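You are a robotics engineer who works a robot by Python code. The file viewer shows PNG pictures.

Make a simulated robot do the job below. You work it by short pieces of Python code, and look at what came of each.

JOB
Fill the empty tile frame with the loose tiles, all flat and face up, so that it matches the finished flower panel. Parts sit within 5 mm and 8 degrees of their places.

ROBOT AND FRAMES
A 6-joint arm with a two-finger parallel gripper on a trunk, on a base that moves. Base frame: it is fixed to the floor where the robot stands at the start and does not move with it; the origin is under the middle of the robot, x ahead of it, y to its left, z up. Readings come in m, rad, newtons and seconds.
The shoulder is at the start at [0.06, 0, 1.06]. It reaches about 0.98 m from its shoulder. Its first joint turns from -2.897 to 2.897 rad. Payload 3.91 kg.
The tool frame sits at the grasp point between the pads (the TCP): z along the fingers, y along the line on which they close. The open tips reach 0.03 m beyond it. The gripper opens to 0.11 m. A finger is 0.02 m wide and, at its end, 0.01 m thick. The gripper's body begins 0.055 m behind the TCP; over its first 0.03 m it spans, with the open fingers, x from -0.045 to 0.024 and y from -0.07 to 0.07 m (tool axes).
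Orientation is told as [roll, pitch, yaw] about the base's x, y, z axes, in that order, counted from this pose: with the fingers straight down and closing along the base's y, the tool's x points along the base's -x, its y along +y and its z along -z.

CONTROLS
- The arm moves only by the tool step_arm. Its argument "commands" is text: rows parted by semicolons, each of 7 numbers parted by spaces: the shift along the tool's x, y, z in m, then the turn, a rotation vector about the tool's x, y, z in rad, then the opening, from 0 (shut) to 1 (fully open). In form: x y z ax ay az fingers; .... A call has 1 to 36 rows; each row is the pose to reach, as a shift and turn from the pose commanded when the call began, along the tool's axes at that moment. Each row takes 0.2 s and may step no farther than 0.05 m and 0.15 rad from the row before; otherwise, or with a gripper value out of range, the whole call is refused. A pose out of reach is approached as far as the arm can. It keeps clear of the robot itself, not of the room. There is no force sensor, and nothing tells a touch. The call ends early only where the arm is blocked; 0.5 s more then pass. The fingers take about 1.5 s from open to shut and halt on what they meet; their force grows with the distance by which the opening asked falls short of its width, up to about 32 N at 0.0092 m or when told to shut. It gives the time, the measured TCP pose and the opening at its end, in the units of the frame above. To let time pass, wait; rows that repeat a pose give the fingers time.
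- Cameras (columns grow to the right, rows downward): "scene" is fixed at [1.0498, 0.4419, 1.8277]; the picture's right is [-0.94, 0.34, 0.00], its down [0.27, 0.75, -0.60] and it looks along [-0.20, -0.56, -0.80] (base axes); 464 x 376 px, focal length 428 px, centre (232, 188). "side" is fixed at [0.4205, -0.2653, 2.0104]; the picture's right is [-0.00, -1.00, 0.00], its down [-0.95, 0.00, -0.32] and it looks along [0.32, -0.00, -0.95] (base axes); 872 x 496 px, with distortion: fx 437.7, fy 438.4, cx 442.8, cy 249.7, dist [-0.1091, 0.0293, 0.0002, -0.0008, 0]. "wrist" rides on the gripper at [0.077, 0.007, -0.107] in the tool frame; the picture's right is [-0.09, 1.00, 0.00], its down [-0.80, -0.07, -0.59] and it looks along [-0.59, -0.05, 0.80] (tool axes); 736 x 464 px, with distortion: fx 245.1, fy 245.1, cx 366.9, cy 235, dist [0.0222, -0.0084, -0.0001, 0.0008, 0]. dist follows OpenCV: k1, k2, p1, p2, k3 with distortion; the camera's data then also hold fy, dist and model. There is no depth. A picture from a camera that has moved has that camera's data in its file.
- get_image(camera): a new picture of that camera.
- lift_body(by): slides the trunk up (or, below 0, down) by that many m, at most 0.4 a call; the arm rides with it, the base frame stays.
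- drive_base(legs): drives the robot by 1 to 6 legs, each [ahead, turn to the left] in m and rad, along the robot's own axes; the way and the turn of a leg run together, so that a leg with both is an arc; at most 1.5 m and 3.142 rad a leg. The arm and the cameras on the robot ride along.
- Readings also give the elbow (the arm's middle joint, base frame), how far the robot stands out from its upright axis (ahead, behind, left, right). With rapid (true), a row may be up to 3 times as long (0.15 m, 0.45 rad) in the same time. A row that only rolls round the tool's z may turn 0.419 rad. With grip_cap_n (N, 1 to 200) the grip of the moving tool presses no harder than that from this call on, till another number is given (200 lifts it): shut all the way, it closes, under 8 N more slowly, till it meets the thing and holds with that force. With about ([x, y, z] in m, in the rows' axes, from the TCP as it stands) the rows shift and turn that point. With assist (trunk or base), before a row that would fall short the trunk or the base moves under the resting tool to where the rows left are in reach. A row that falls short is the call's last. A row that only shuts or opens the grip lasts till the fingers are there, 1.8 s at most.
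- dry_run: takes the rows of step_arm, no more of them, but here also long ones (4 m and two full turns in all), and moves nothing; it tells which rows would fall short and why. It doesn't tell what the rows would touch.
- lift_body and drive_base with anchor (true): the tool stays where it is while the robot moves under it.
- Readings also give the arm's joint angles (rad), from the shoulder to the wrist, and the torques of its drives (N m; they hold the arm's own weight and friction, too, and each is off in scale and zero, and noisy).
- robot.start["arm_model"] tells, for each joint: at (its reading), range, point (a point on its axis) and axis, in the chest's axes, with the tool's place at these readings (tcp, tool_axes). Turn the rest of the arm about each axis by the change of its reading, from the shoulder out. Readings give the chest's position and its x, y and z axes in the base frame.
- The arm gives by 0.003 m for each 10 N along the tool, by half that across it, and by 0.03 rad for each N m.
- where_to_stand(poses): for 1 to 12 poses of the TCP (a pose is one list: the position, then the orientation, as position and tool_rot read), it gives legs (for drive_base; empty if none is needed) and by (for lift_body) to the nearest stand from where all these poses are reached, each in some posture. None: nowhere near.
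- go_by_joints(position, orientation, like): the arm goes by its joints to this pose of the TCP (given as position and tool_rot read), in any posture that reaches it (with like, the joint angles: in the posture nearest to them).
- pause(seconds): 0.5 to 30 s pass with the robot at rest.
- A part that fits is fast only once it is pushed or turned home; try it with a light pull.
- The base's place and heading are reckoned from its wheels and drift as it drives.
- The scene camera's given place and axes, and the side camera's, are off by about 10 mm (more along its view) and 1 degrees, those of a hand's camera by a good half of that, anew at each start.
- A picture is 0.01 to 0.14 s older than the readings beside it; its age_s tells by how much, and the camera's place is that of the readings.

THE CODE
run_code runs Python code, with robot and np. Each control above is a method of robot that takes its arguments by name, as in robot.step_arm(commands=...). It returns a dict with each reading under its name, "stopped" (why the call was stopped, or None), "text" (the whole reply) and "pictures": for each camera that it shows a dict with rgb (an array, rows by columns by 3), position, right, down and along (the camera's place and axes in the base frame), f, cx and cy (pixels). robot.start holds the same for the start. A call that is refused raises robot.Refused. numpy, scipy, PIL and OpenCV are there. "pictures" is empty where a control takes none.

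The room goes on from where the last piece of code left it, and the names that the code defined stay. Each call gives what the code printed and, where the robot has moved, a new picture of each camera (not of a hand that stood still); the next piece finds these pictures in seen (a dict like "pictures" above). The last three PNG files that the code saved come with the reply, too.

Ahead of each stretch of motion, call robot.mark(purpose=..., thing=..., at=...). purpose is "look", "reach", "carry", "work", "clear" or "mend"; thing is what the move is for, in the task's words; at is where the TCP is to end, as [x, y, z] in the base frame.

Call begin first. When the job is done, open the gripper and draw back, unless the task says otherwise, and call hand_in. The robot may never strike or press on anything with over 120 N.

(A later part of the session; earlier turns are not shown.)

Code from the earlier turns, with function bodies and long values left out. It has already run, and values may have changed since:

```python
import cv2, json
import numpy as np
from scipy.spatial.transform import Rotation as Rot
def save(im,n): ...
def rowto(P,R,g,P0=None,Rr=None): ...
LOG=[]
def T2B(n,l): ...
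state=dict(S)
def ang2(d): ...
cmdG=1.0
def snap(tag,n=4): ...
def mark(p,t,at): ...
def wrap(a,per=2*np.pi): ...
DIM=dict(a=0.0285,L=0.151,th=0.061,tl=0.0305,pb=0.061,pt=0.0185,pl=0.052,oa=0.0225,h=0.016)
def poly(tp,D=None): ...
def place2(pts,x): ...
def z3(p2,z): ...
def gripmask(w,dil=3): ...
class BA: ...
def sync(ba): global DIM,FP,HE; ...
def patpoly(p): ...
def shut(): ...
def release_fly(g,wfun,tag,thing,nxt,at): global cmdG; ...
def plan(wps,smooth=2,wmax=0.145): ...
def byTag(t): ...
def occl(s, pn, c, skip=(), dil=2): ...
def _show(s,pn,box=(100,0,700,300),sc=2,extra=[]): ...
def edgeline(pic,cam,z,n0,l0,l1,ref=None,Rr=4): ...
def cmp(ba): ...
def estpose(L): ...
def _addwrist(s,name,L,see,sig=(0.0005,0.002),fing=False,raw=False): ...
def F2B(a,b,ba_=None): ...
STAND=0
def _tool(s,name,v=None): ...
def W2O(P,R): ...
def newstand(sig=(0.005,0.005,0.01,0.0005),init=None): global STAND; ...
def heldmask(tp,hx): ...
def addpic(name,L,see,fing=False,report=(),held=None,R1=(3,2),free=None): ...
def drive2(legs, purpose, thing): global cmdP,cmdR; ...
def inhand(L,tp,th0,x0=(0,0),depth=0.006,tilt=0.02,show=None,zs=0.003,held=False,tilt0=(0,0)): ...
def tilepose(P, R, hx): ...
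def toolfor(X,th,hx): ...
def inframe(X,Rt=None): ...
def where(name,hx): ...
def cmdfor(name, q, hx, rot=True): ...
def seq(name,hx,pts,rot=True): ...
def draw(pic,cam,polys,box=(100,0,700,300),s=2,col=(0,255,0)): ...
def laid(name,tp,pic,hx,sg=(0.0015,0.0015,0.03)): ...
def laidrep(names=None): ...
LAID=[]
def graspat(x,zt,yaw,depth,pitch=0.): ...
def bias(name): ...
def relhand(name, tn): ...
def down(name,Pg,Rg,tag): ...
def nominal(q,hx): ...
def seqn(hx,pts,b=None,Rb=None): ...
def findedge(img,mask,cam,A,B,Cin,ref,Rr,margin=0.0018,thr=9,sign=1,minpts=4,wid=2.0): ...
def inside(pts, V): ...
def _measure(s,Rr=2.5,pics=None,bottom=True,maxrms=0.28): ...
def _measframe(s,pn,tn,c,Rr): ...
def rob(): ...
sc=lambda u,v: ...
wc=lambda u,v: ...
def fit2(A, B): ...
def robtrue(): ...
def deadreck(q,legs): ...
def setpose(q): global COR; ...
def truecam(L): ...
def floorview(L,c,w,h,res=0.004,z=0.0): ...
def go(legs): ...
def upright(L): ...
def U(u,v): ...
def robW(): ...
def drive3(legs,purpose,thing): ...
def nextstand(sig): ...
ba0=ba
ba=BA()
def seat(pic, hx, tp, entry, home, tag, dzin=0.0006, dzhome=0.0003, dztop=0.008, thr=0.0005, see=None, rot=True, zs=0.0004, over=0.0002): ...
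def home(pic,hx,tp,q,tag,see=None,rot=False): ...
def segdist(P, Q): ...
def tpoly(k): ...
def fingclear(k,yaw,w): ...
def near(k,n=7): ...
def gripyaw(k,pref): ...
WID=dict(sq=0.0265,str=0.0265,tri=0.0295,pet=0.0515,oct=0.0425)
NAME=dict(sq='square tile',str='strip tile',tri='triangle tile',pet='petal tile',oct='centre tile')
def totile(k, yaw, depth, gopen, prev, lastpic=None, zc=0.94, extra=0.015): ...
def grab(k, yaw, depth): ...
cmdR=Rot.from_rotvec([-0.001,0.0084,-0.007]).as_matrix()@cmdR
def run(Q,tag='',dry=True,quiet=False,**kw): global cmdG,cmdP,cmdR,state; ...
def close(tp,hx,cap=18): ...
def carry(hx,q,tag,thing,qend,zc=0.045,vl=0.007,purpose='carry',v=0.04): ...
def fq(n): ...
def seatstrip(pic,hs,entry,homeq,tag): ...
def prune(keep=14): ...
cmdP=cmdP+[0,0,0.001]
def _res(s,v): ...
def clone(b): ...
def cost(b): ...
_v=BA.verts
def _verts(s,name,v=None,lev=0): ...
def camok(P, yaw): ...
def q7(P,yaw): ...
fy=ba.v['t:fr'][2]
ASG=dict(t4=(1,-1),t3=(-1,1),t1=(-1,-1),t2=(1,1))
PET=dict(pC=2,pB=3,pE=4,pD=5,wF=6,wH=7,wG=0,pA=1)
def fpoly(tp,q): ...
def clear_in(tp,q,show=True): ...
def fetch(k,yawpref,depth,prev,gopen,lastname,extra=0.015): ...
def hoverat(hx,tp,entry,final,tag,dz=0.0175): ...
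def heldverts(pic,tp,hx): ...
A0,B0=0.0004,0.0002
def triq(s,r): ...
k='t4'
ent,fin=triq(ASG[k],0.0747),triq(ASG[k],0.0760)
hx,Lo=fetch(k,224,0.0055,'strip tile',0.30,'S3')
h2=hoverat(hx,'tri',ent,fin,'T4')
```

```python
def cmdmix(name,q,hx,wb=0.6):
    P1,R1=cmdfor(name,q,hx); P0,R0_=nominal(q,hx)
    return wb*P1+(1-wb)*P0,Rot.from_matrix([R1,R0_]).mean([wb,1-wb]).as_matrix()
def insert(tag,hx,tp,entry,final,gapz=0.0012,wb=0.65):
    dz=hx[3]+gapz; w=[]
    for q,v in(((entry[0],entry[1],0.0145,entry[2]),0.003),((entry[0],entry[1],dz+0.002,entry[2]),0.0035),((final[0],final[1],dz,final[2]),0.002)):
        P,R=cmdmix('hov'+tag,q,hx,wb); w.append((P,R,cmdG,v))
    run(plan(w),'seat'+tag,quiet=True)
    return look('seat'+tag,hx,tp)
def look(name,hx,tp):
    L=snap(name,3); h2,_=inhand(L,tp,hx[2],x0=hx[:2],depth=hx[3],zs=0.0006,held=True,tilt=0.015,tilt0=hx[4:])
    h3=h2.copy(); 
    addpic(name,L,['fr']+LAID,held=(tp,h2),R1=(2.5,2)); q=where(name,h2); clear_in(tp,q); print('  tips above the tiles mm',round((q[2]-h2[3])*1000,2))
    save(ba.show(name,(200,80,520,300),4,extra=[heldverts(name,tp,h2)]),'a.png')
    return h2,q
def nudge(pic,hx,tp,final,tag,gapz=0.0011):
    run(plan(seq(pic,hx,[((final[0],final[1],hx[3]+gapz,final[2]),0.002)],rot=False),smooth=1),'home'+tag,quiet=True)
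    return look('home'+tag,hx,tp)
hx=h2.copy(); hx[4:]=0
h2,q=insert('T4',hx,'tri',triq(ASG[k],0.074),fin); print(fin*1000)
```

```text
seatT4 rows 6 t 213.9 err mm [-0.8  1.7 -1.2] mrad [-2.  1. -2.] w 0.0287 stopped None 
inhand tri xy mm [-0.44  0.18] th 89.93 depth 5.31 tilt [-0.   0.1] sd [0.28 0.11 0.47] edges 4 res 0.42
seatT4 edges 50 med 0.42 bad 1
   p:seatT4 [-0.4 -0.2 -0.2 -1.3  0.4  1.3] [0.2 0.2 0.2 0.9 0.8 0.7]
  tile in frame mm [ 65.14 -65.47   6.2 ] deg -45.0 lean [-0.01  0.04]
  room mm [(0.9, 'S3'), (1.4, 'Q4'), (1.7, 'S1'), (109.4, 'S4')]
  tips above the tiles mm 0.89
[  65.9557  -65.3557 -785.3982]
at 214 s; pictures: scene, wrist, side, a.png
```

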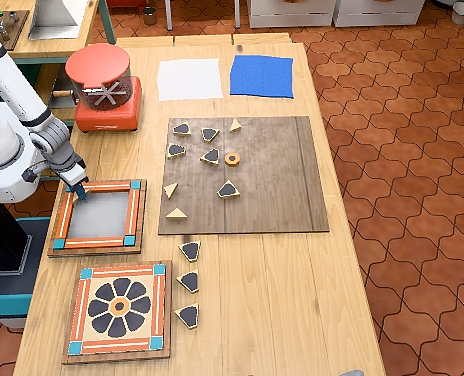

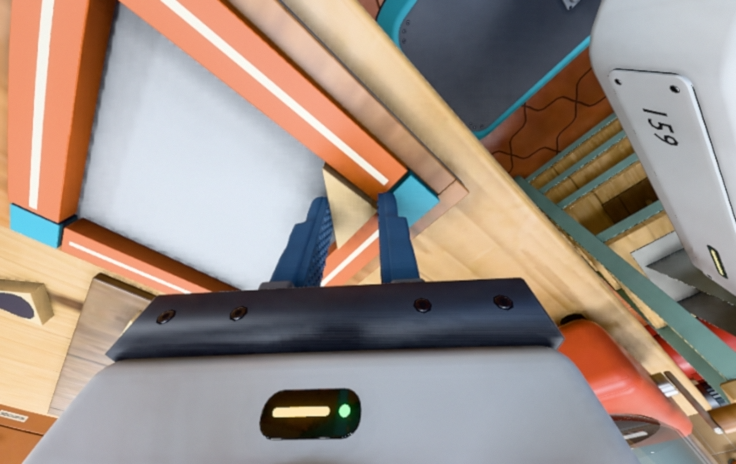

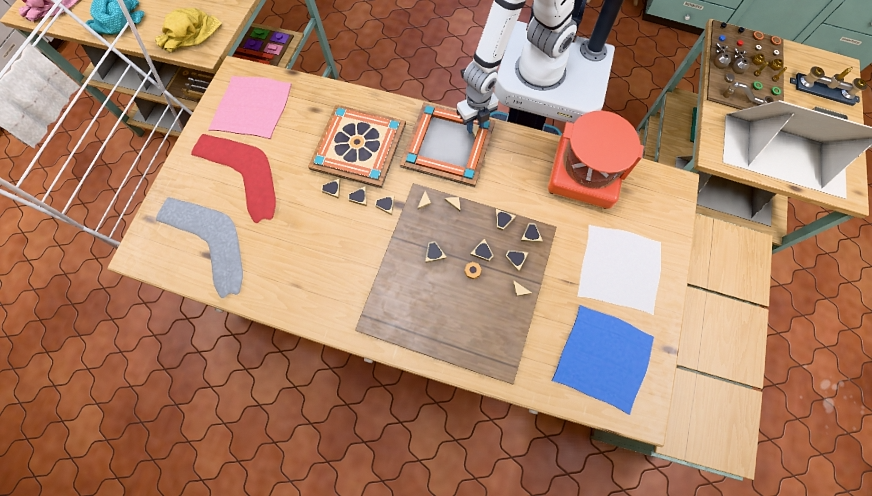

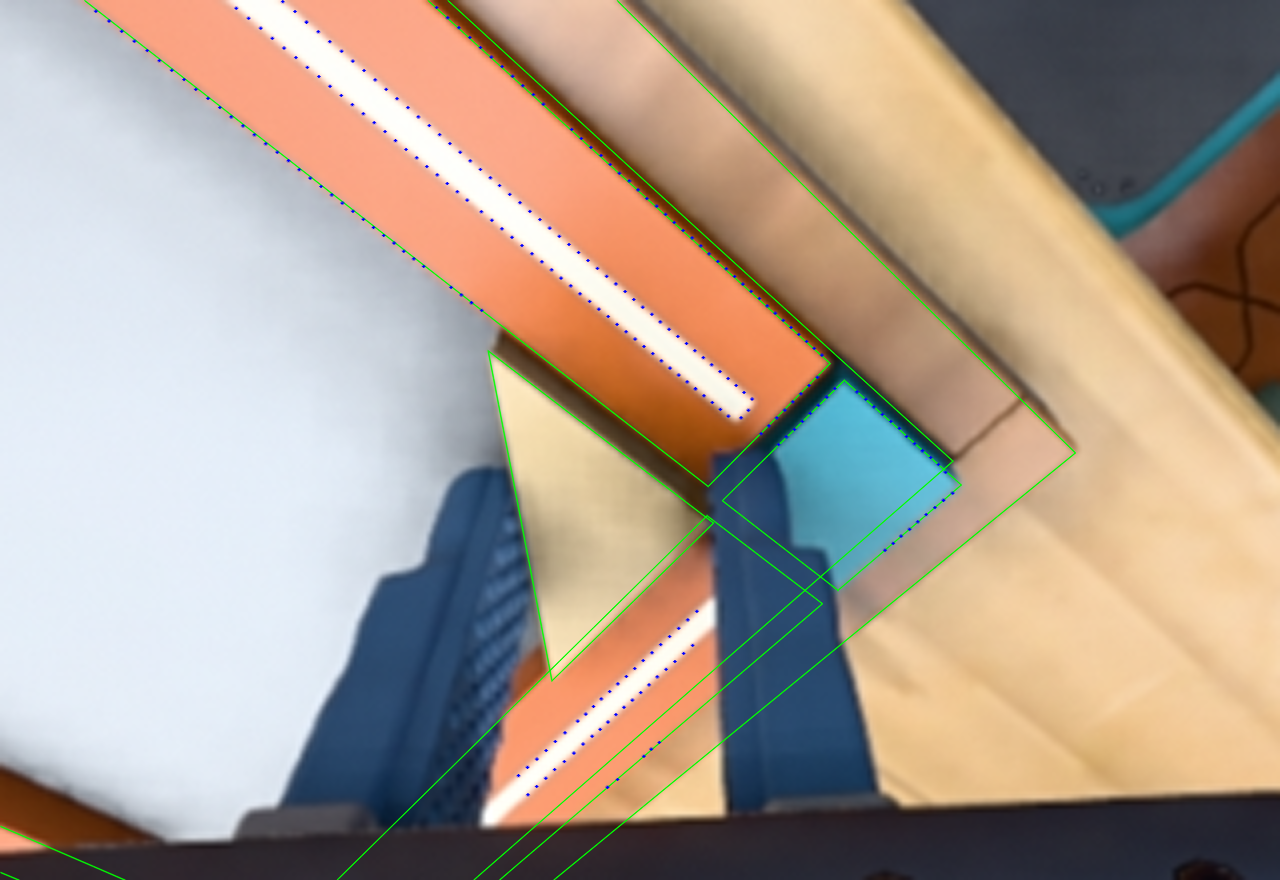

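```python
def letgo(tag,hx,tp,pic):
    laid(tag,tp,pic,hx,sg=(0.0012,0.0012,0.03)); q0=fq(tag); g=(WID[tp]+0.0065)/0.11
    mark('clear',NAME[tp],cmdP+[0,0,0.03])
    run([[0,0,0,0,0,0,g]],'open',dry=False,quiet=True)
    Lo=snap('open'+tag,3); ba.addwrist('open'+tag,Lo,['fr']+LAID); p=ba.pics['open'+tag]; p['stand']=STAND; p['mask']=gripmask(Lo['w']+0.001,1)
    for Rr in(2.5,2): ba.measure(Rr,pics=['open'+tag]); ba.solve(verbose=False,iters=4)
    ii=[j for j,o in enumerate(ba.obs) if o[0]=='open'+tag and o[1]==tag]; rr=np.abs(ba.r[:2*len(ba.obs)].reshape(-1,2)[ii]); q=fq(tag)
    print('laid',tag,np.round(q[:2]*1000,2),round(np.degrees(q[2]),2),'moved mm',np.round((q-q0)[:2]*1000,2),'edges',len(ii),'res',np.round(np.median(rr),2) if len(ii) else None)
    save(ba.show('open'+tag,(250,130,470,290),4),'b.png')
    if len(ii)<2 or np.median(rr)>2 or np.abs((q-q0)[:2]).max()>0.0015: raise RuntimeError('check the laid tile')
def reachtile(k,yawpref,depth,extra=0.015,zc=0.935):
    tp=ba.inst[k]['type']; yaw=gripyaw(k,np.radians(yawpref)); g=(WID[tp]+extra)/0.11; gopen=cmdG
    Pg,Rg=graspat(ba.v['t:'+k],ba.v[ba.inst[k]['zk']][0],yaw,depth)
    if abs(g-gopen)<0.03: g=gopen
    P0=cmdP.copy(); P1=Pg+[0,0,0.022]; d=np.linalg.norm(P1[:2]-P0[:2]); u=(P1[:2]-P0[:2])/d; kk=min(0.03,d/4); rv=Rot.from_matrix(Rg@cmdR.T).as_rotvec()
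    Ri=lambda f:Rot.from_rotvec(rv*f).as_matrix()@cmdR
    mark('reach',NAME[tp],Pg)
    run(plan([(P0+[0,0,0.014],cmdR,gopen,0.012),([*(P0[:2]+u*kk),zc],Ri(0.5*kk/d),g,0.035),([*(P1[:2]-u*kk),zc],Ri(1-0.5*kk/d),g,0.044),(P1+[0,0,0.008],Rg,g,0.022),(P1,Rg,g,0.009)]),'hover'+k)
    L=snap('hover'+k,3); addpic('hover'+k,L,near(k)+['fr']+LAID,fing=True); prune(16)
    yaw=gripyaw(k,yaw); hx=grab(k,yaw,depth); hx=close(tp,hx); hx[4:]=0
    return hx
letgo('T4',h2,'tri','seatT4')
k='t3'; ent,fin=triq(ASG[k],0.0742),triq(ASG[k],0.0760); clear_in('tri',ent); clear_in('tri',fin)
hx=reachtile(k,235,0.0055)
h2=hoverat(hx,'tri',ent,fin,'T3')
```

```text
laid T4 [ 64.99 -65.15] -45.03 moved mm [-0.15  0.32] edges 3 res 0.68
  room mm [(2.2, 'S4'), (2.7, 'S2'), (2.9, 'Q2'), (109.0, 'Q1')]
  room mm [(0.4, 'S4'), (0.9, 'S2'), (1.1, 'Q2'), (110.8, 'Q1')]
hovert3 rows 18 t 218.7 err mm [ 1.  -3.2  1.1] mrad [ 4.  1. -4.] w 0.0445 stopped None ([-0.162, 1.038, 0.0, 0.948, -0.003, 1.15, -1.091], [-0.485, 0.125])
hovert3 edges 28 med 0.22 bad 0
   p:hovert3 [-0.1  0.5  0.1 -0.3  1.9  0.5] [0.2 0.2 0.2 1.6 1.2 1.3]
downt3 rows 4 t 219.9 err mm [-0.3 -1.6 -0.3] mrad [ 4.  1. -4.] w 0.0445 stopped None 
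downt3 edges 28 med 0.24 bad 0
   p:downt3 [-0.2  0.5  0.  -0.1  1.   0.6] [0.2 0.2 0.2 1.4 1.3 1.1]
  before closing mm [-0.5   1.68  5.88] deg [-89.89   0.3   -0.03]
shut rows 1 t 221.4 err mm [-0.4 -1.3 -0.2] mrad [ 2.  0. -3.] w 0.0283 stopped None 
inhand tri xy mm [-0.25  0.15] th -89.76 depth 5.75 tilt [0. 0.] sd [0.22 0.11 0.36] edges 3 res 0.15
hovT3 rows 21 t 225.8 err mm [ 0.7 -0.8 -0.4] mrad [-2. -3.  3.] w 0.0283 stopped None ([0.609, 0.504, 0.0, 2.007, 0.0, 0.634, -1.403], [-0.485, 0.125])
inhand tri xy mm [-0.11  0.09] th -89.49 depth 5.66 tilt [0.  0.1] sd [0.19 0.11 0.29] edges 3 res 0.3
hovT3 edges 55 med 0.41 bad 1
   p:hovT3 [-0.1  0.1  0.4  0.6  1.4 -0.6] [0.2 0.2 0.2 0.6 1.  0.7]
  tile in frame mm [-64.26  64.    17.67] deg 135.37 lean [-0.19  0.07]
  room mm [(2.1, 'S4'), (2.6, 'S2'), (2.7, 'Q2'), (109.2, 'S3')]
at 226 s; pictures: scene, wrist, side, b.png, a.png
```

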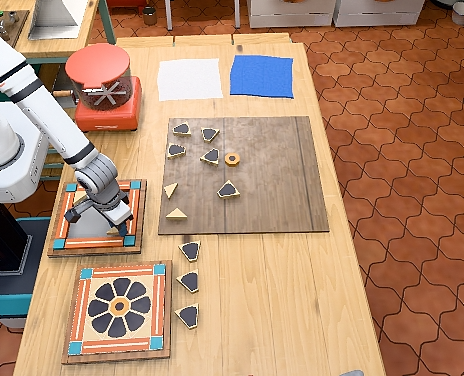

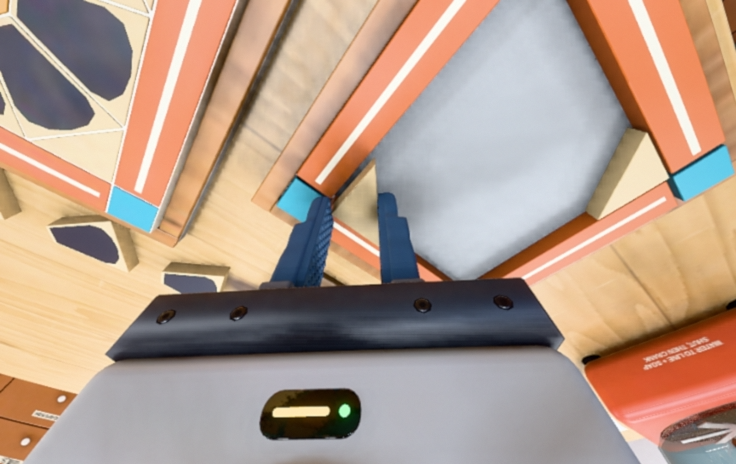

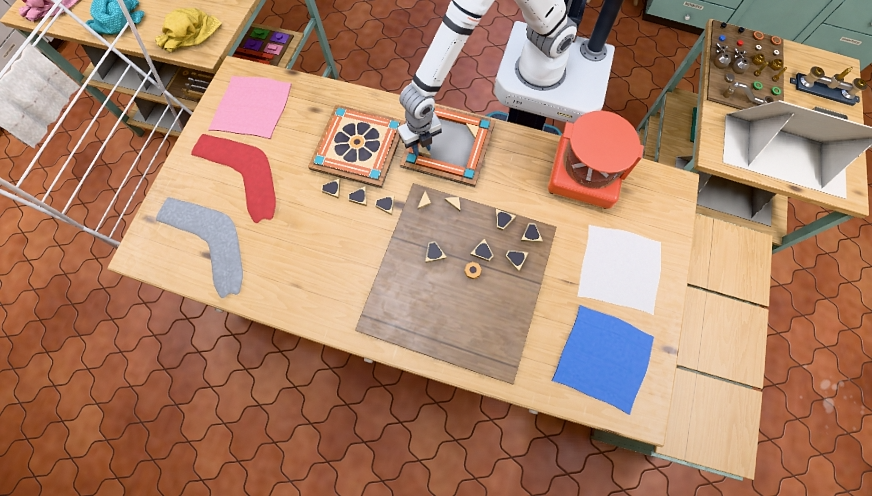

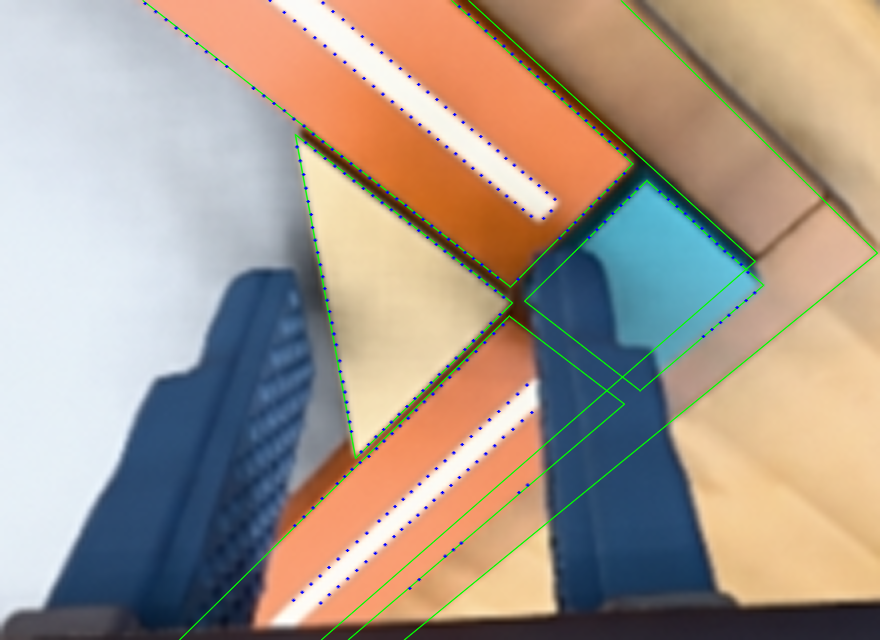

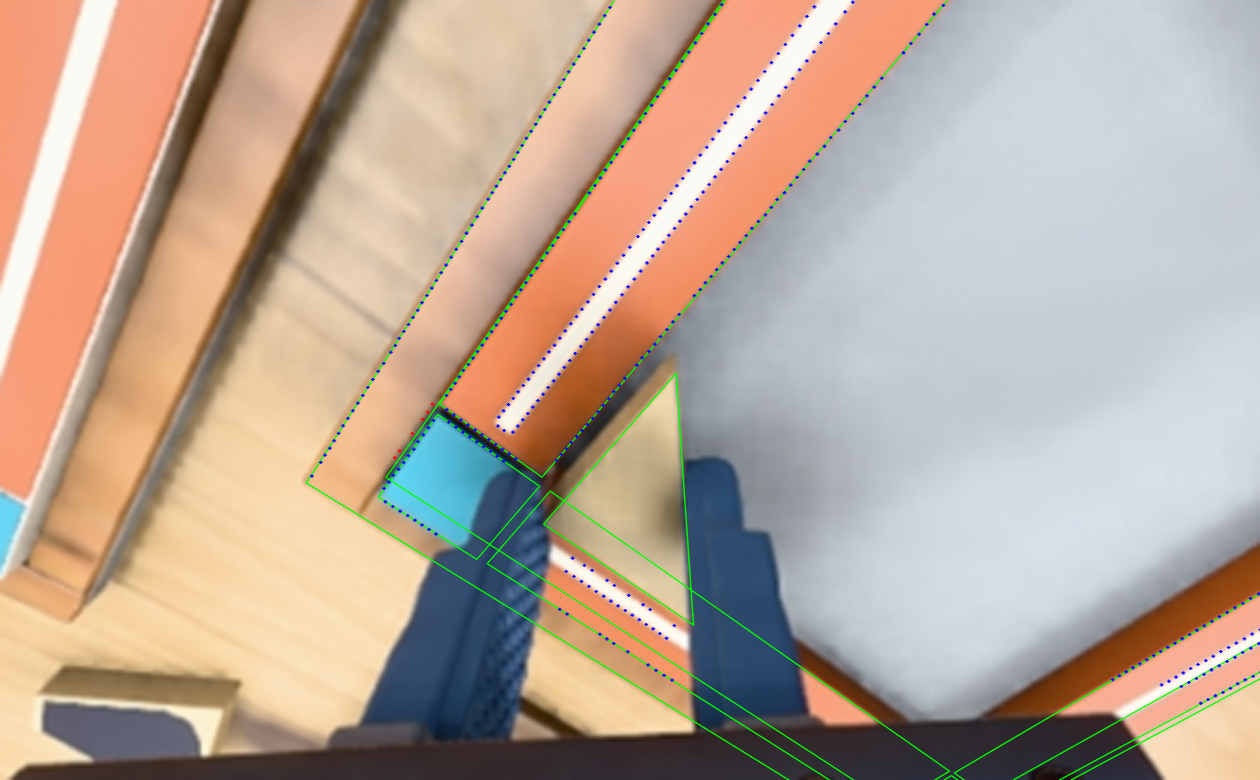

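```python
def finish(tag,h2,tp,ent,fin,tol=0.0011):
    hx=h2.copy(); hx[4:]=0; hx[2]=np.round(hx[2]/(np.pi/2))*np.pi/2+0.5*wrap(hx[2],np.pi/2)
    h3,q=insert(tag,hx,tp,ent,fin); pic='seat'+tag
    if abs(h3[3]-hx[3])>0.0013 or np.abs(h3[4:]).max()>0.03: raise RuntimeError('the tile moved in the hand')
    h3[3]=(h3[3]+hx[3])/2
    if np.linalg.norm(q[:2]-fin[:2])>tol or q[2]-h3[3]>0.003:
        h3,q=nudge(pic,h3*[1,1,1,1,0,0],tp,fin,tag); pic='home'+tag
    letgo(tag,h3,tp,pic)
finish('T3',h2,'tri',ent,fin)
k='t1'; ent,fin=triq(ASG[k],0.0740),triq(ASG[k],0.0758); clear_in('tri',ent); clear_in('tri',fin)
hx=reachtile(k,160,0.0055)
h2=hoverat(hx,'tri',ent,fin,'T1')
```

```text
seatT3 rows 7 t 227.4 err mm [-0.2  0.  -0.3] mrad [-1. -1.  5.] w 0.0283 stopped None 
inhand tri xy mm [-0.    0.07] th -89.64 depth 5.4 tilt [0. 0.] sd [0.28 0.12 0.5 ] edges 3 res 0.26
seatT3 edges 50 med 0.38 bad 0
   p:seatT3 [ 0.7  1.   0.2  0.5  0.2 -0.8] [0.2 0.2 0.2 0.6 0.9 0.6]
  tile in frame mm [-65.45  65.93   6.16] deg 135.25 lean [0. 0.]
  room mm [(0.7, 'S2'), (0.9, 'S4'), (1.5, 'Q2'), (110.5, 'Q1')]
  tips above the tiles mm 0.77
laid T3 [-65.51  66.  ] 135.17 moved mm [-0.06  0.07] edges 3 res 1.32
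  room mm [(2.8, 'S3'), (2.8, 'S4'), (3.7, 'Q3'), (46.9, 'T4')]
  room mm [(1.0, 'S3'), (1.0, 'S4'), (1.9, 'Q3'), (47.2, 'T4')]
hovert1 rows 12 t 231.1 err mm [-0.3  1.6 -0.9] mrad [2. 1. 1.] w 0.0445 stopped None ([0.377, 0.691, 0.0, 1.655, 0.0, 0.794, -0.326], [-0.485, 0.125])
hovert1 edges 34 med 0.3 bad 0
   p:hovert1 [-0.1 -0.1  0.   1.2  1.9 -0.8] [0.3 0.3 0.3 1.3 1.5 1.3]
downt1 rows 4 t 232.1 err mm [0.8 1.  0.5] mrad [ 2.  2. -2.] w 0.0445 stopped None 
downt1 edges 31 med 0.22 bad 0
   p:downt1 [-0.3  0.3 -0.2 -0.1  2.1  0.2] [0.3 0.3 0.2 1.1 1.2 1.1]
  before closing mm [0.7  0.48 4.43] deg [90.11 -0.    0.22]
shut rows 1 t 233.4 err mm [0.2 0.6 0.8] mrad [ 2.  1. -2.] w 0.0285 stopped None 
inhand tri xy mm [0.57 0.15] th 89.86 depth 4.22 tilt [0.  0.2] sd [0.22 0.09 0.34] edges 4 res 0.38
hovT1 rows 14 t 236.5 err mm [-0.1  2.  -1.7] mrad [-8.  3.  4.] w 0.0286 stopped None ([0.363, 0.401, 0.0, 2.199, 0.012, 0.543, 0.396], [-0.485, 0.125])
inhand tri xy mm [-1.25  0.17] th 89.9 depth 4.08 tilt [-0.  0.] sd [0.28 0.16 0.3 ] edges 3 res 1.15
hovT1 edges 52 med 0.44 bad 3
   p:hovT1 [-0.2  0.4  0.7 -0.5  1.1 -1.5] [0.2 0.2 0.2 0.7 0.8 0.7]
  tile in frame mm [-63.25 -62.96  15.94] deg -134.83 lean [0.16 0.5 ]
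  room mm [(2.8, 'S4'), (3.1, 'S3'), (4.0, 'Q3'), (47.2, 'T4')]
at 236 s; pictures: scene, wrist, side, b.png, a.png
```

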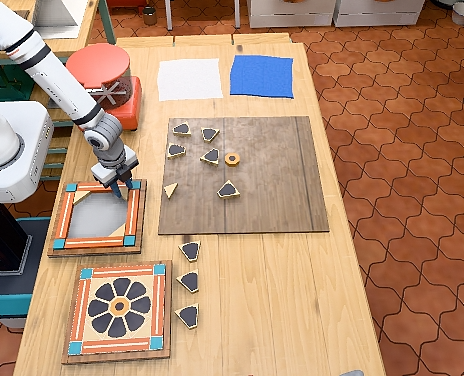

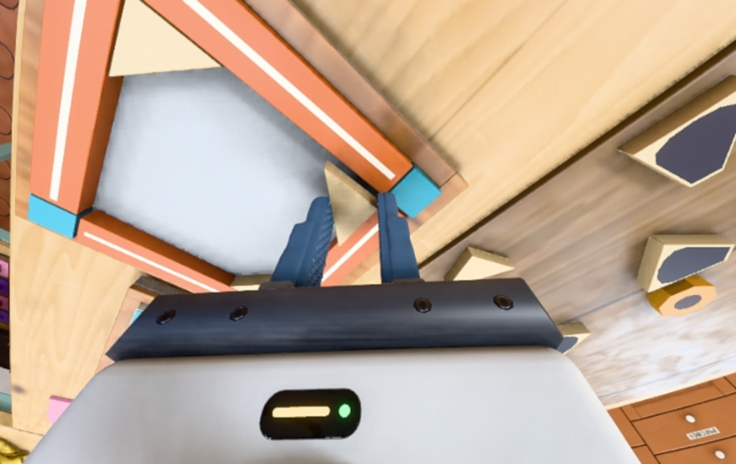

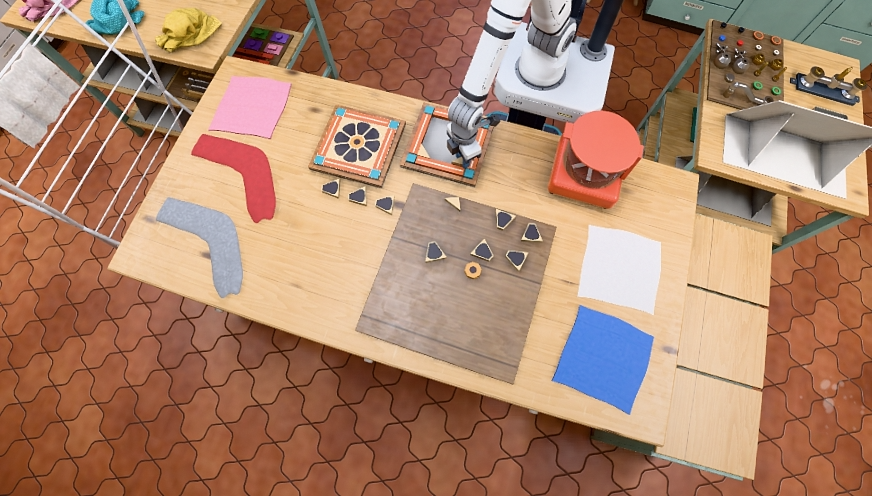

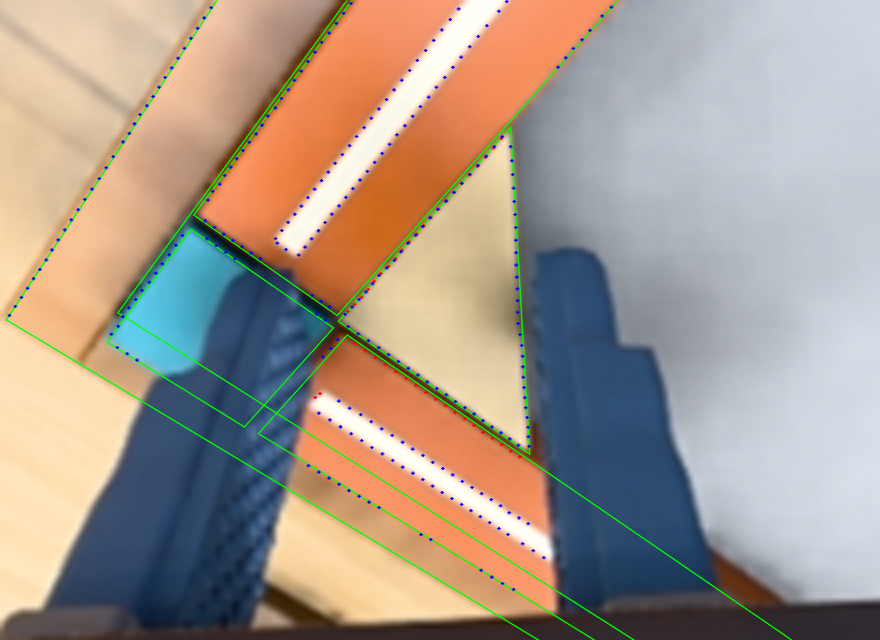

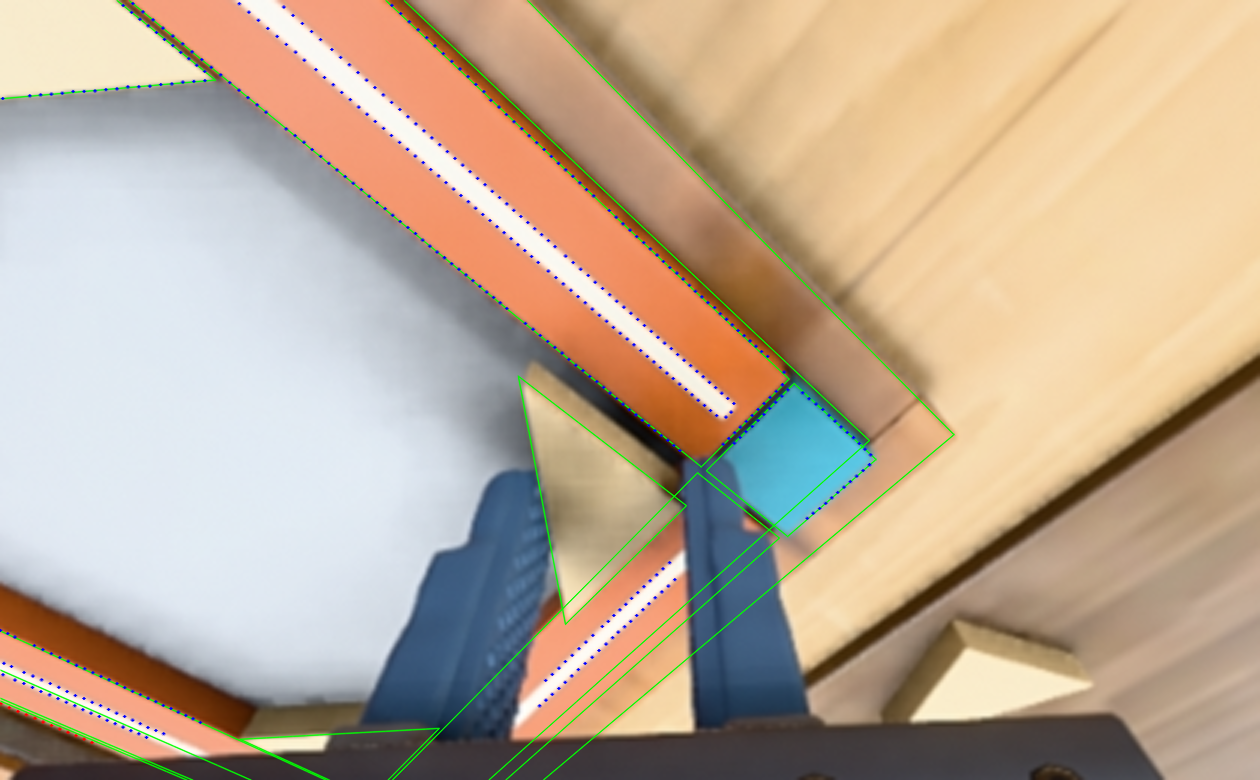

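```python
La=byTag('shut'); Lb=byTag('hovT1')
ims=[]
for Lx in(La,Lb):
    hh,b=inhand(Lx,'tri',hx[2],x0=hx[:2],depth=hx[3],zs=0.002,held=True,tilt=0.05); print([(o[2],o[3],o[4]['n']) for o in b.obs],np.round(b.r,1))
    ims.append(b.show('p',(305,150,395,260),7))
save(np.hstack(ims),'a.png')
```

```text
inhand tri xy mm [0.86 0.1 ] th 89.9 depth 3.69 tilt [ 0.  -0.1] sd [0.37 0.12 0.65] edges 4 res 0.35
[(0, 0, 46), (0, 1, 40), (1, 0, 30), (2, 0, 37)] [-0.5  0.5 -0.4  0.   0.3 -0.5 -0.1  0. ]
inhand tri xy mm [1.08 0.13] th 89.9 depth 0.08 tilt [-0.   0.1] sd [0.51 0.14 0.72] edges 3 res 0.33
[(0, 1, 43), (1, 0, 29), (2, 0, 36)] [-0.3 -0.8 -0.4 -0.3 -0.1 -0.4]
at 236 s; pictures: a.png
```

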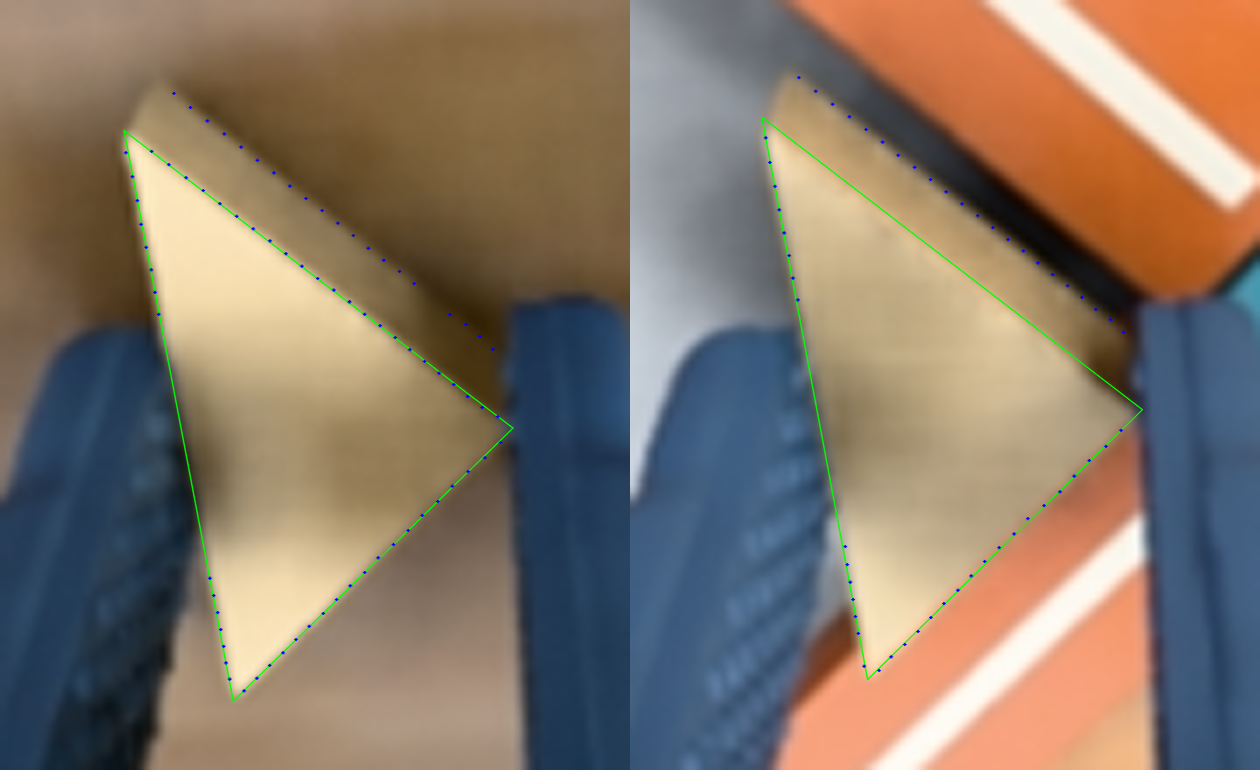

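```python
hx=np.array([0.0009,0.00015,np.pi/2,0.0005,0,0]); q=where('hovT1',hx); clear_in('tri',q)
w=[]
for qq,v in(((ent[0],ent[1],0.009,ent[2]),0.0025),((ent[0],ent[1],0.003,ent[2]),0.003),((fin[0],fin[1],0.0017,fin[2]),0.0018)):
    P,R=cmdmix('hovT1',qq,hx,0.6); w.append((P,R,cmdG,v))
run(plan(w),'seatT1',quiet=True)
h3,q=look('seatT1',hx,'tri')
```

```text
tile in frame mm [-64.77 -61.47  12.35] deg -134.73 lean [0.19 0.51]
  room mm [(1.3, 'S4'), (4.6, 'S3'), (4.7, 'Q3'), (45.9, 'T3')]
seatT1 rows 8 t 238.2 err mm [0.9 1.2 0.9] mrad [-2.  2. -3.] w 0.0286 stopped None 
inhand tri xy mm [1.25 0.11] th 89.85 depth 0.04 tilt [0.  0.6] sd [0.29 0.11 0.48] edges 3 res 0.38
seatT1 edges 49 med 0.39 bad 0
   p:seatT1 [-0.2  0.1 -0.3 -0.7  1.8 -0.4] [0.2 0.2 0.2 0.8 0.9 0.7]
  tile in frame mm [-64.84 -64.56   2.5 ] deg -135.36 lean [-0.17  0.48]
  room mm [(1.2, 'S4'), (1.4, 'S3'), (2.3, 'Q3'), (47.1, 'T4')]
  tips above the tiles mm 2.46
at 238 s; pictures: scene, wrist, side, a.png
```

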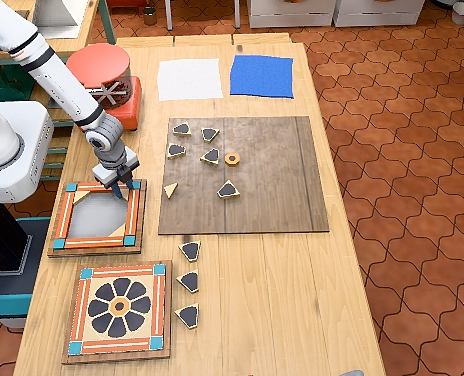

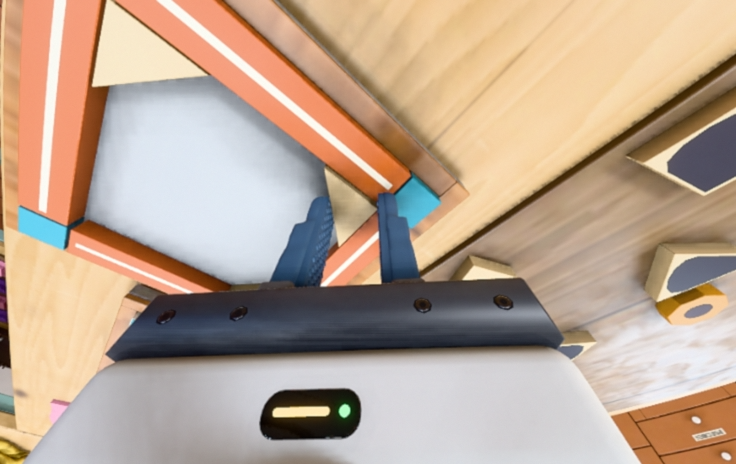

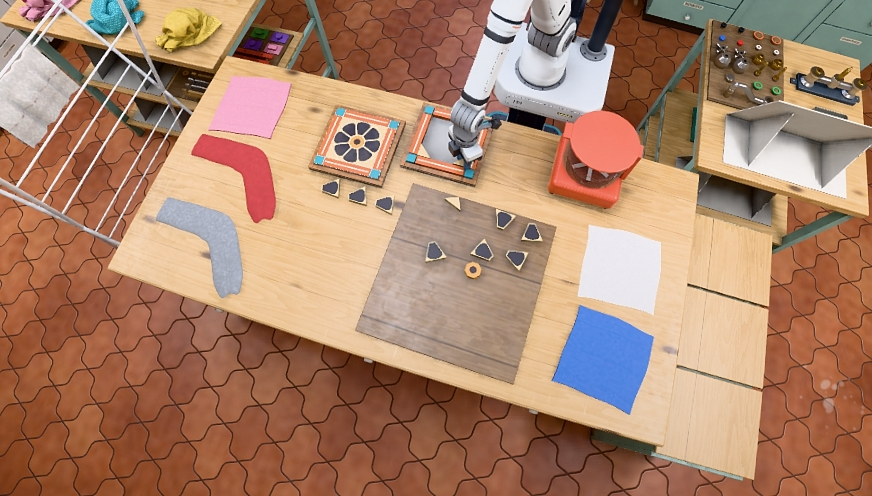

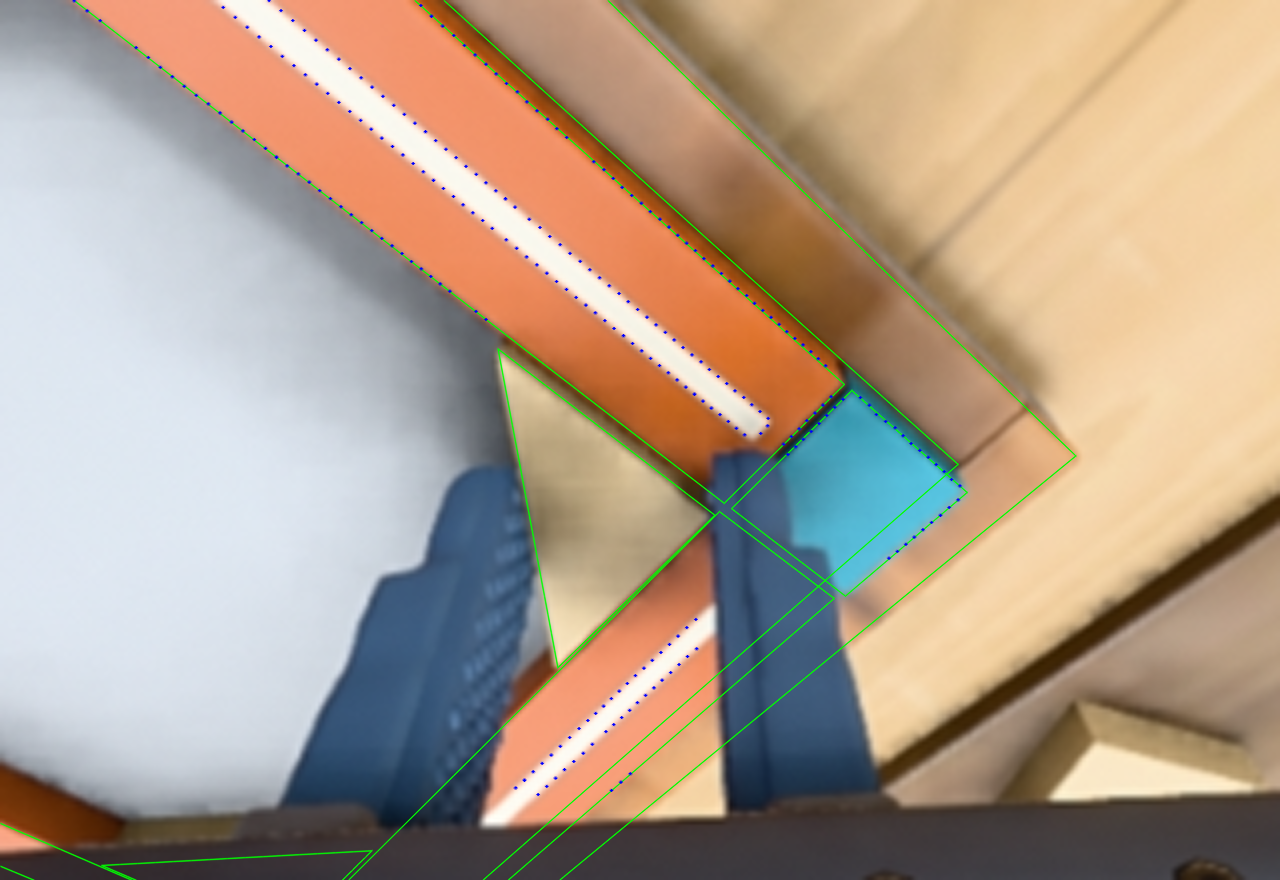

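```python
letgo('T1',h3,'tri','seatT1')
def close(tp,hx,cap=15):
    r=run(shut(),'shut',dry=False,quiet=True,grip_cap_n=cap)
    if abs(r['width']-WID[tp])>0.003:
        print('width',r['width'],'- waiting'); r=run(shut(),'shut',dry=False,quiet=True,grip_cap_n=cap)
        if abs(r['width']-WID[tp])>0.003: raise RuntimeError('bad grip')
    L=snap('shut',3); h2,b=inhand(L,tp,hx[2],x0=hx[:2],depth=hx[3],zs=0.0004,held=True,tilt=0.01,tilt0=hx[4:])
    if not len(b.obs) or np.median(np.abs(b.r))>2.5: raise RuntimeError('tile not as expected')
    return h2
def carry(hx,q,tag,thing,qend,zc=0.034,vl=0.007,purpose='carry',v=0.036):
    P1,R1=nominal(q,hx)
    mark(purpose,thing,nominal(qend,hx)[0]); zc=P1[2]-q[2]+zc
    P0=cmdP.copy(); d=np.linalg.norm(P1[:2]-P0[:2]); u=(P1[:2]-P0[:2])/d; k=min(0.025,d/4); rv=Rot.from_matrix(R1@cmdR.T).as_rotvec()
    Ri=lambda f:Rot.from_rotvec(rv*f).as_matrix()@cmdR
    w=[(P0+[0,0,0.008],cmdR,0,0.008),([P0[0],P0[1],zc-0.009],cmdR,0,0.015),([*(P0[:2]+u*k),zc],Ri(0.5*k/d),0,0.024),([*(P1[:2]-u*k),zc],Ri(1-0.5*k/d),0,v),(P1+[0,0,0.009],R1,0,0.016),(P1,R1,0,vl)]
    r=run(plan(w,smooth=3),tag)
    if r['width']<0.015: raise RuntimeError('lost the tile')
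    return snap(tag)
def hoverat(hx,tp,entry,final,tag,dz=0.0178):
    L=carry(hx,(entry[0],entry[1],dz,entry[2]),'hov'+tag,NAME[tp],(final[0],final[1],0.007,final[2]),vl=0.006)
    h2,b=inhand(L,tp,hx[2],x0=hx[:2],depth=hx[3],zs=0.0003,held=True,tilt=0.012,tilt0=hx[4:])
    if abs(h2[0]-hx[0])>0.0007 or np.median(np.abs(b.r))>1.5:
        print('  SHIFTED in the hand?'); h2,b=inhand(L,tp,hx[2],x0=hx[:2],depth=hx[3]-0.002,zs=0.003,held=True,tilt=0.03)
    addpic('hov'+tag,L,['fr']+LAID,held=(tp,h2),R1=(3,2)); q=where('hov'+tag,h2); clear_in(tp,q)
    im=ba.show('hov'+tag,(150,40,570,300),3,extra=[heldverts('hov'+tag,tp,h2)]); save(im,'a.png')
    return h2
k='t2'; ent,fin=triq(ASG[k],0.0742),triq(ASG[k],0.0760); clear_in('tri',ent); clear_in('tri',fin)
hx=reachtile(k,50,0.0068,zc=0.925)
h2=hoverat(hx,'tri',ent,fin,'T2')
```

```text
laid T1 [-64.8  -64.32] -135.29 moved mm [0.04 0.24] edges 3 res 0.82
  room mm [(1.7, 'S1'), (2.6, 'S2'), (2.7, 'Q1'), (46.8, 'T4')]
  room mm [(-0.1, 'S1'), (0.8, 'S2'), (0.9, 'Q1'), (48.9, 'T3')]
hovert2 rows 13 t 242.0 err mm [-1.7  0.1  1.3] mrad [ 1. -5.  3.] w 0.0444 stopped None ([0.248, 0.595, 0.0, 1.84, -0.007, 0.71, 1.719], [-0.485, 0.125])
hovert2 edges 33 med 0.46 bad 0
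   p:hovert2 [ 0.1 -0.  -0.8  0.8  0.9  0.1] [0.2 0.2 0.2 1.5 0.9 0.7]
downt2 rows 4 t 243.1 err mm [-1.3 -0.6 -0.4] mrad [ 2. -4.  3.] w 0.0444 stopped None 
downt2 edges 13 med 0.4 bad 0
   p:downt2 [-0.7  0.3  0.  -0.1 -0.2  1.1] [0.3 0.2 0.2 1.6 1.5 1.2]
  before closing mm [ 0.18 -0.98  7.34] deg [-90.19   0.08   0.25]
shut rows 1 t 244.4 err mm [-0.6 -0.2 -0.7] mrad [ 3. -3.  1.] w 0.0287 stopped None 
inhand tri xy mm [0.44 0.08] th -90.14 depth 7.49 tilt [-0.  -0.1] sd [0.23 0.11 0.36] edges 3 res 0.5
hovT2 rows 18 t 248.3 err mm [-0.6 -0.  -1.3] mrad [ 3. -3. -3.] w 0.0286 stopped None ([0.806, 0.347, 0.0, 2.314, -0.007, 0.476, -0.024], [-0.485, 0.125])
inhand tri xy mm [0.53 0.2 ] th -89.93 depth 7.44 tilt [0. 0.] sd [0.19 0.11 0.28] edges 3 res 0.2
hovT2 edges 59 med 0.47 bad 1
   p:hovT2 [ 0.4  0.2 -0.1 -0.2 -0.3 -0.7] [0.2 0.2 0.2 1.  0.6 0.6]
  tile in frame mm [64.05 63.62 16.01] deg 44.95 lean [-0.17 -0.16]
  room mm [(2.1, 'S1'), (2.7, 'S2'), (3.0, 'Q1'), (47.0, 'T4')]
at 248 s; pictures: scene, wrist, side, b.png, a.png
```

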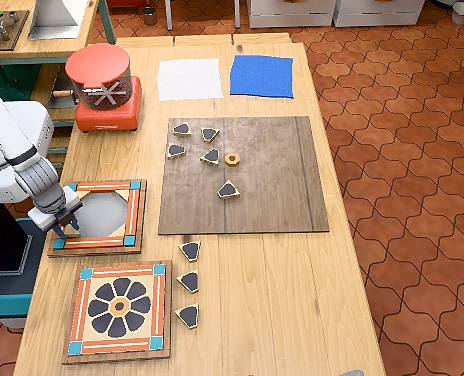

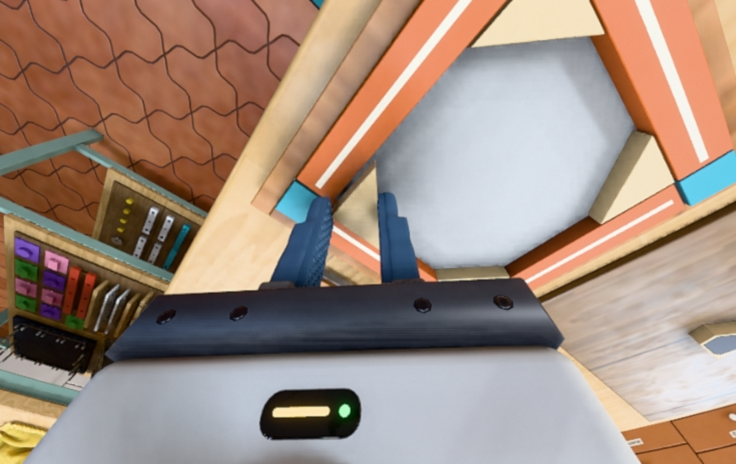

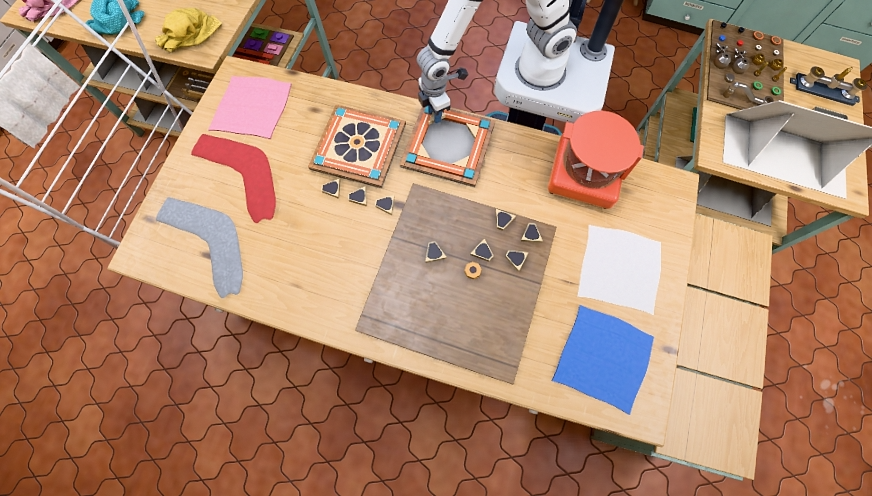

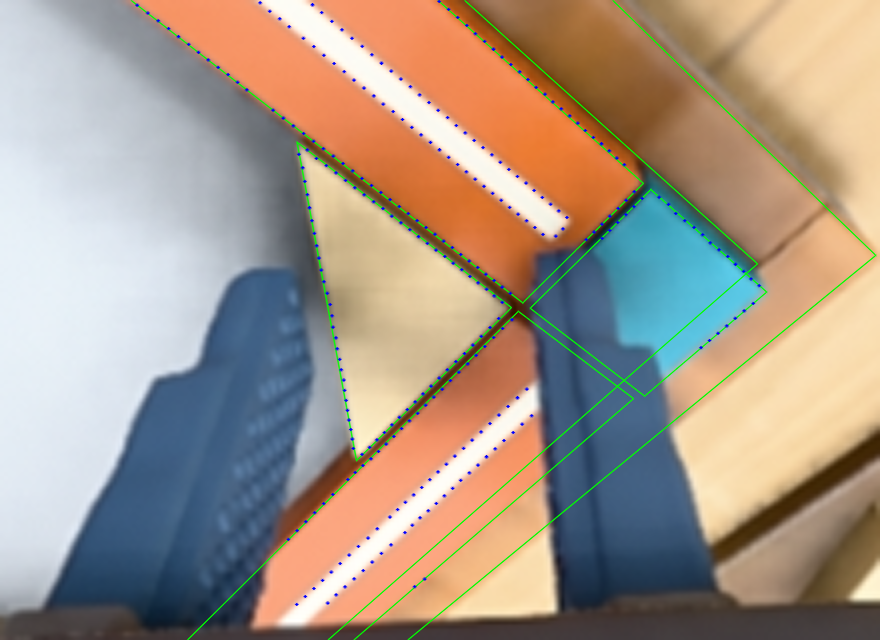

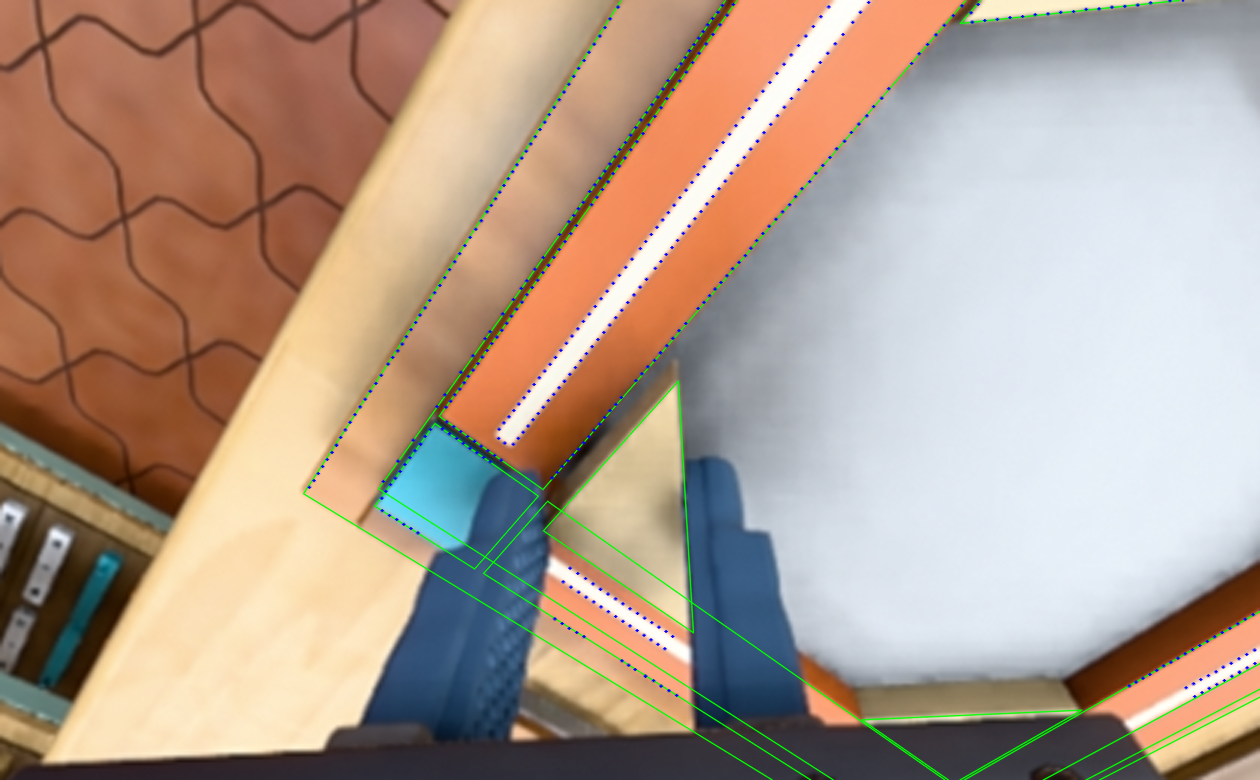

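```python
ent=np.array([0.0638,0.0637,np.pi/4]); fin=np.array([0.0651,0.0653,np.pi/4]); clear_in('tri',ent); clear_in('tri',fin)
finish('T2',h2,'tri',ent,fin)
laidrep()
print('inner edges',fq('S1')[0]-0.01325,fq('S4')[0]+0.01325,fq('S2')[1]-0.01325,fq('S3')[1]+0.01325)
```

```text
room mm [(2.4, 'S1'), (2.6, 'S2'), (2.9, 'Q1'), (47.2, 'T4')]
  room mm [(1.0, 'S2'), (1.1, 'S1'), (1.3, 'Q1'), (48.1, 'T3')]
seatT2 rows 6 t 249.6 err mm [0.7 0.6 0.1] mrad [-3. -1. -3.] w 0.0286 stopped None 
inhand tri xy mm [0.52 0.19] th -89.98 depth 7.46 tilt [ 0.  -0.2] sd [0.29 0.12 0.5 ] edges 3 res 0.16
seatT2 edges 56 med 0.42 bad 1
   p:seatT2 [-0.2 -0.2 -0.5 -0.1 -0.6 -0.5] [0.2 0.2 0.2 0.9 0.6 0.6]
  tile in frame mm [64.95 66.13  9.22] deg 44.87 lean [0.11 0.12]
  room mm [(0.1, 'S2'), (1.2, 'Q1'), (1.4, 'S1'), (47.8, 'T3')]
  tips above the tiles mm 1.76
laid T2 [64.26 65.63] 45.32 moved mm [-0.7 -0.5] edges 2 res 0.06
   Q3 [-90.4  -89.87] 0.11
   Q2 [-89.94  89.32] -0.09
   S4 [-89.44  -0.01] -179.92
   Q4 [ 89.5  -90.13] 180.0
   Q1 [89.84 90.02] -90.06
   S1 [89.95  0.54] -0.03
   S2 [-0.07 90.04] -90.1
   S3 [ -1.31 -89.97] -90.1
   T4 [ 64.51 -65.24] -45.04
   T3 [-64.86  65.82] 135.11
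   T1 [-64.13 -64.54] -135.33
   T2 [64.26 65.63] 45.32
inner edges 0.07670035970735371 -0.0761861311828289 0.07678894758824051 -0.07671973608211023
at 250 s; pictures: scene, wrist, side, a.png, b.png
```

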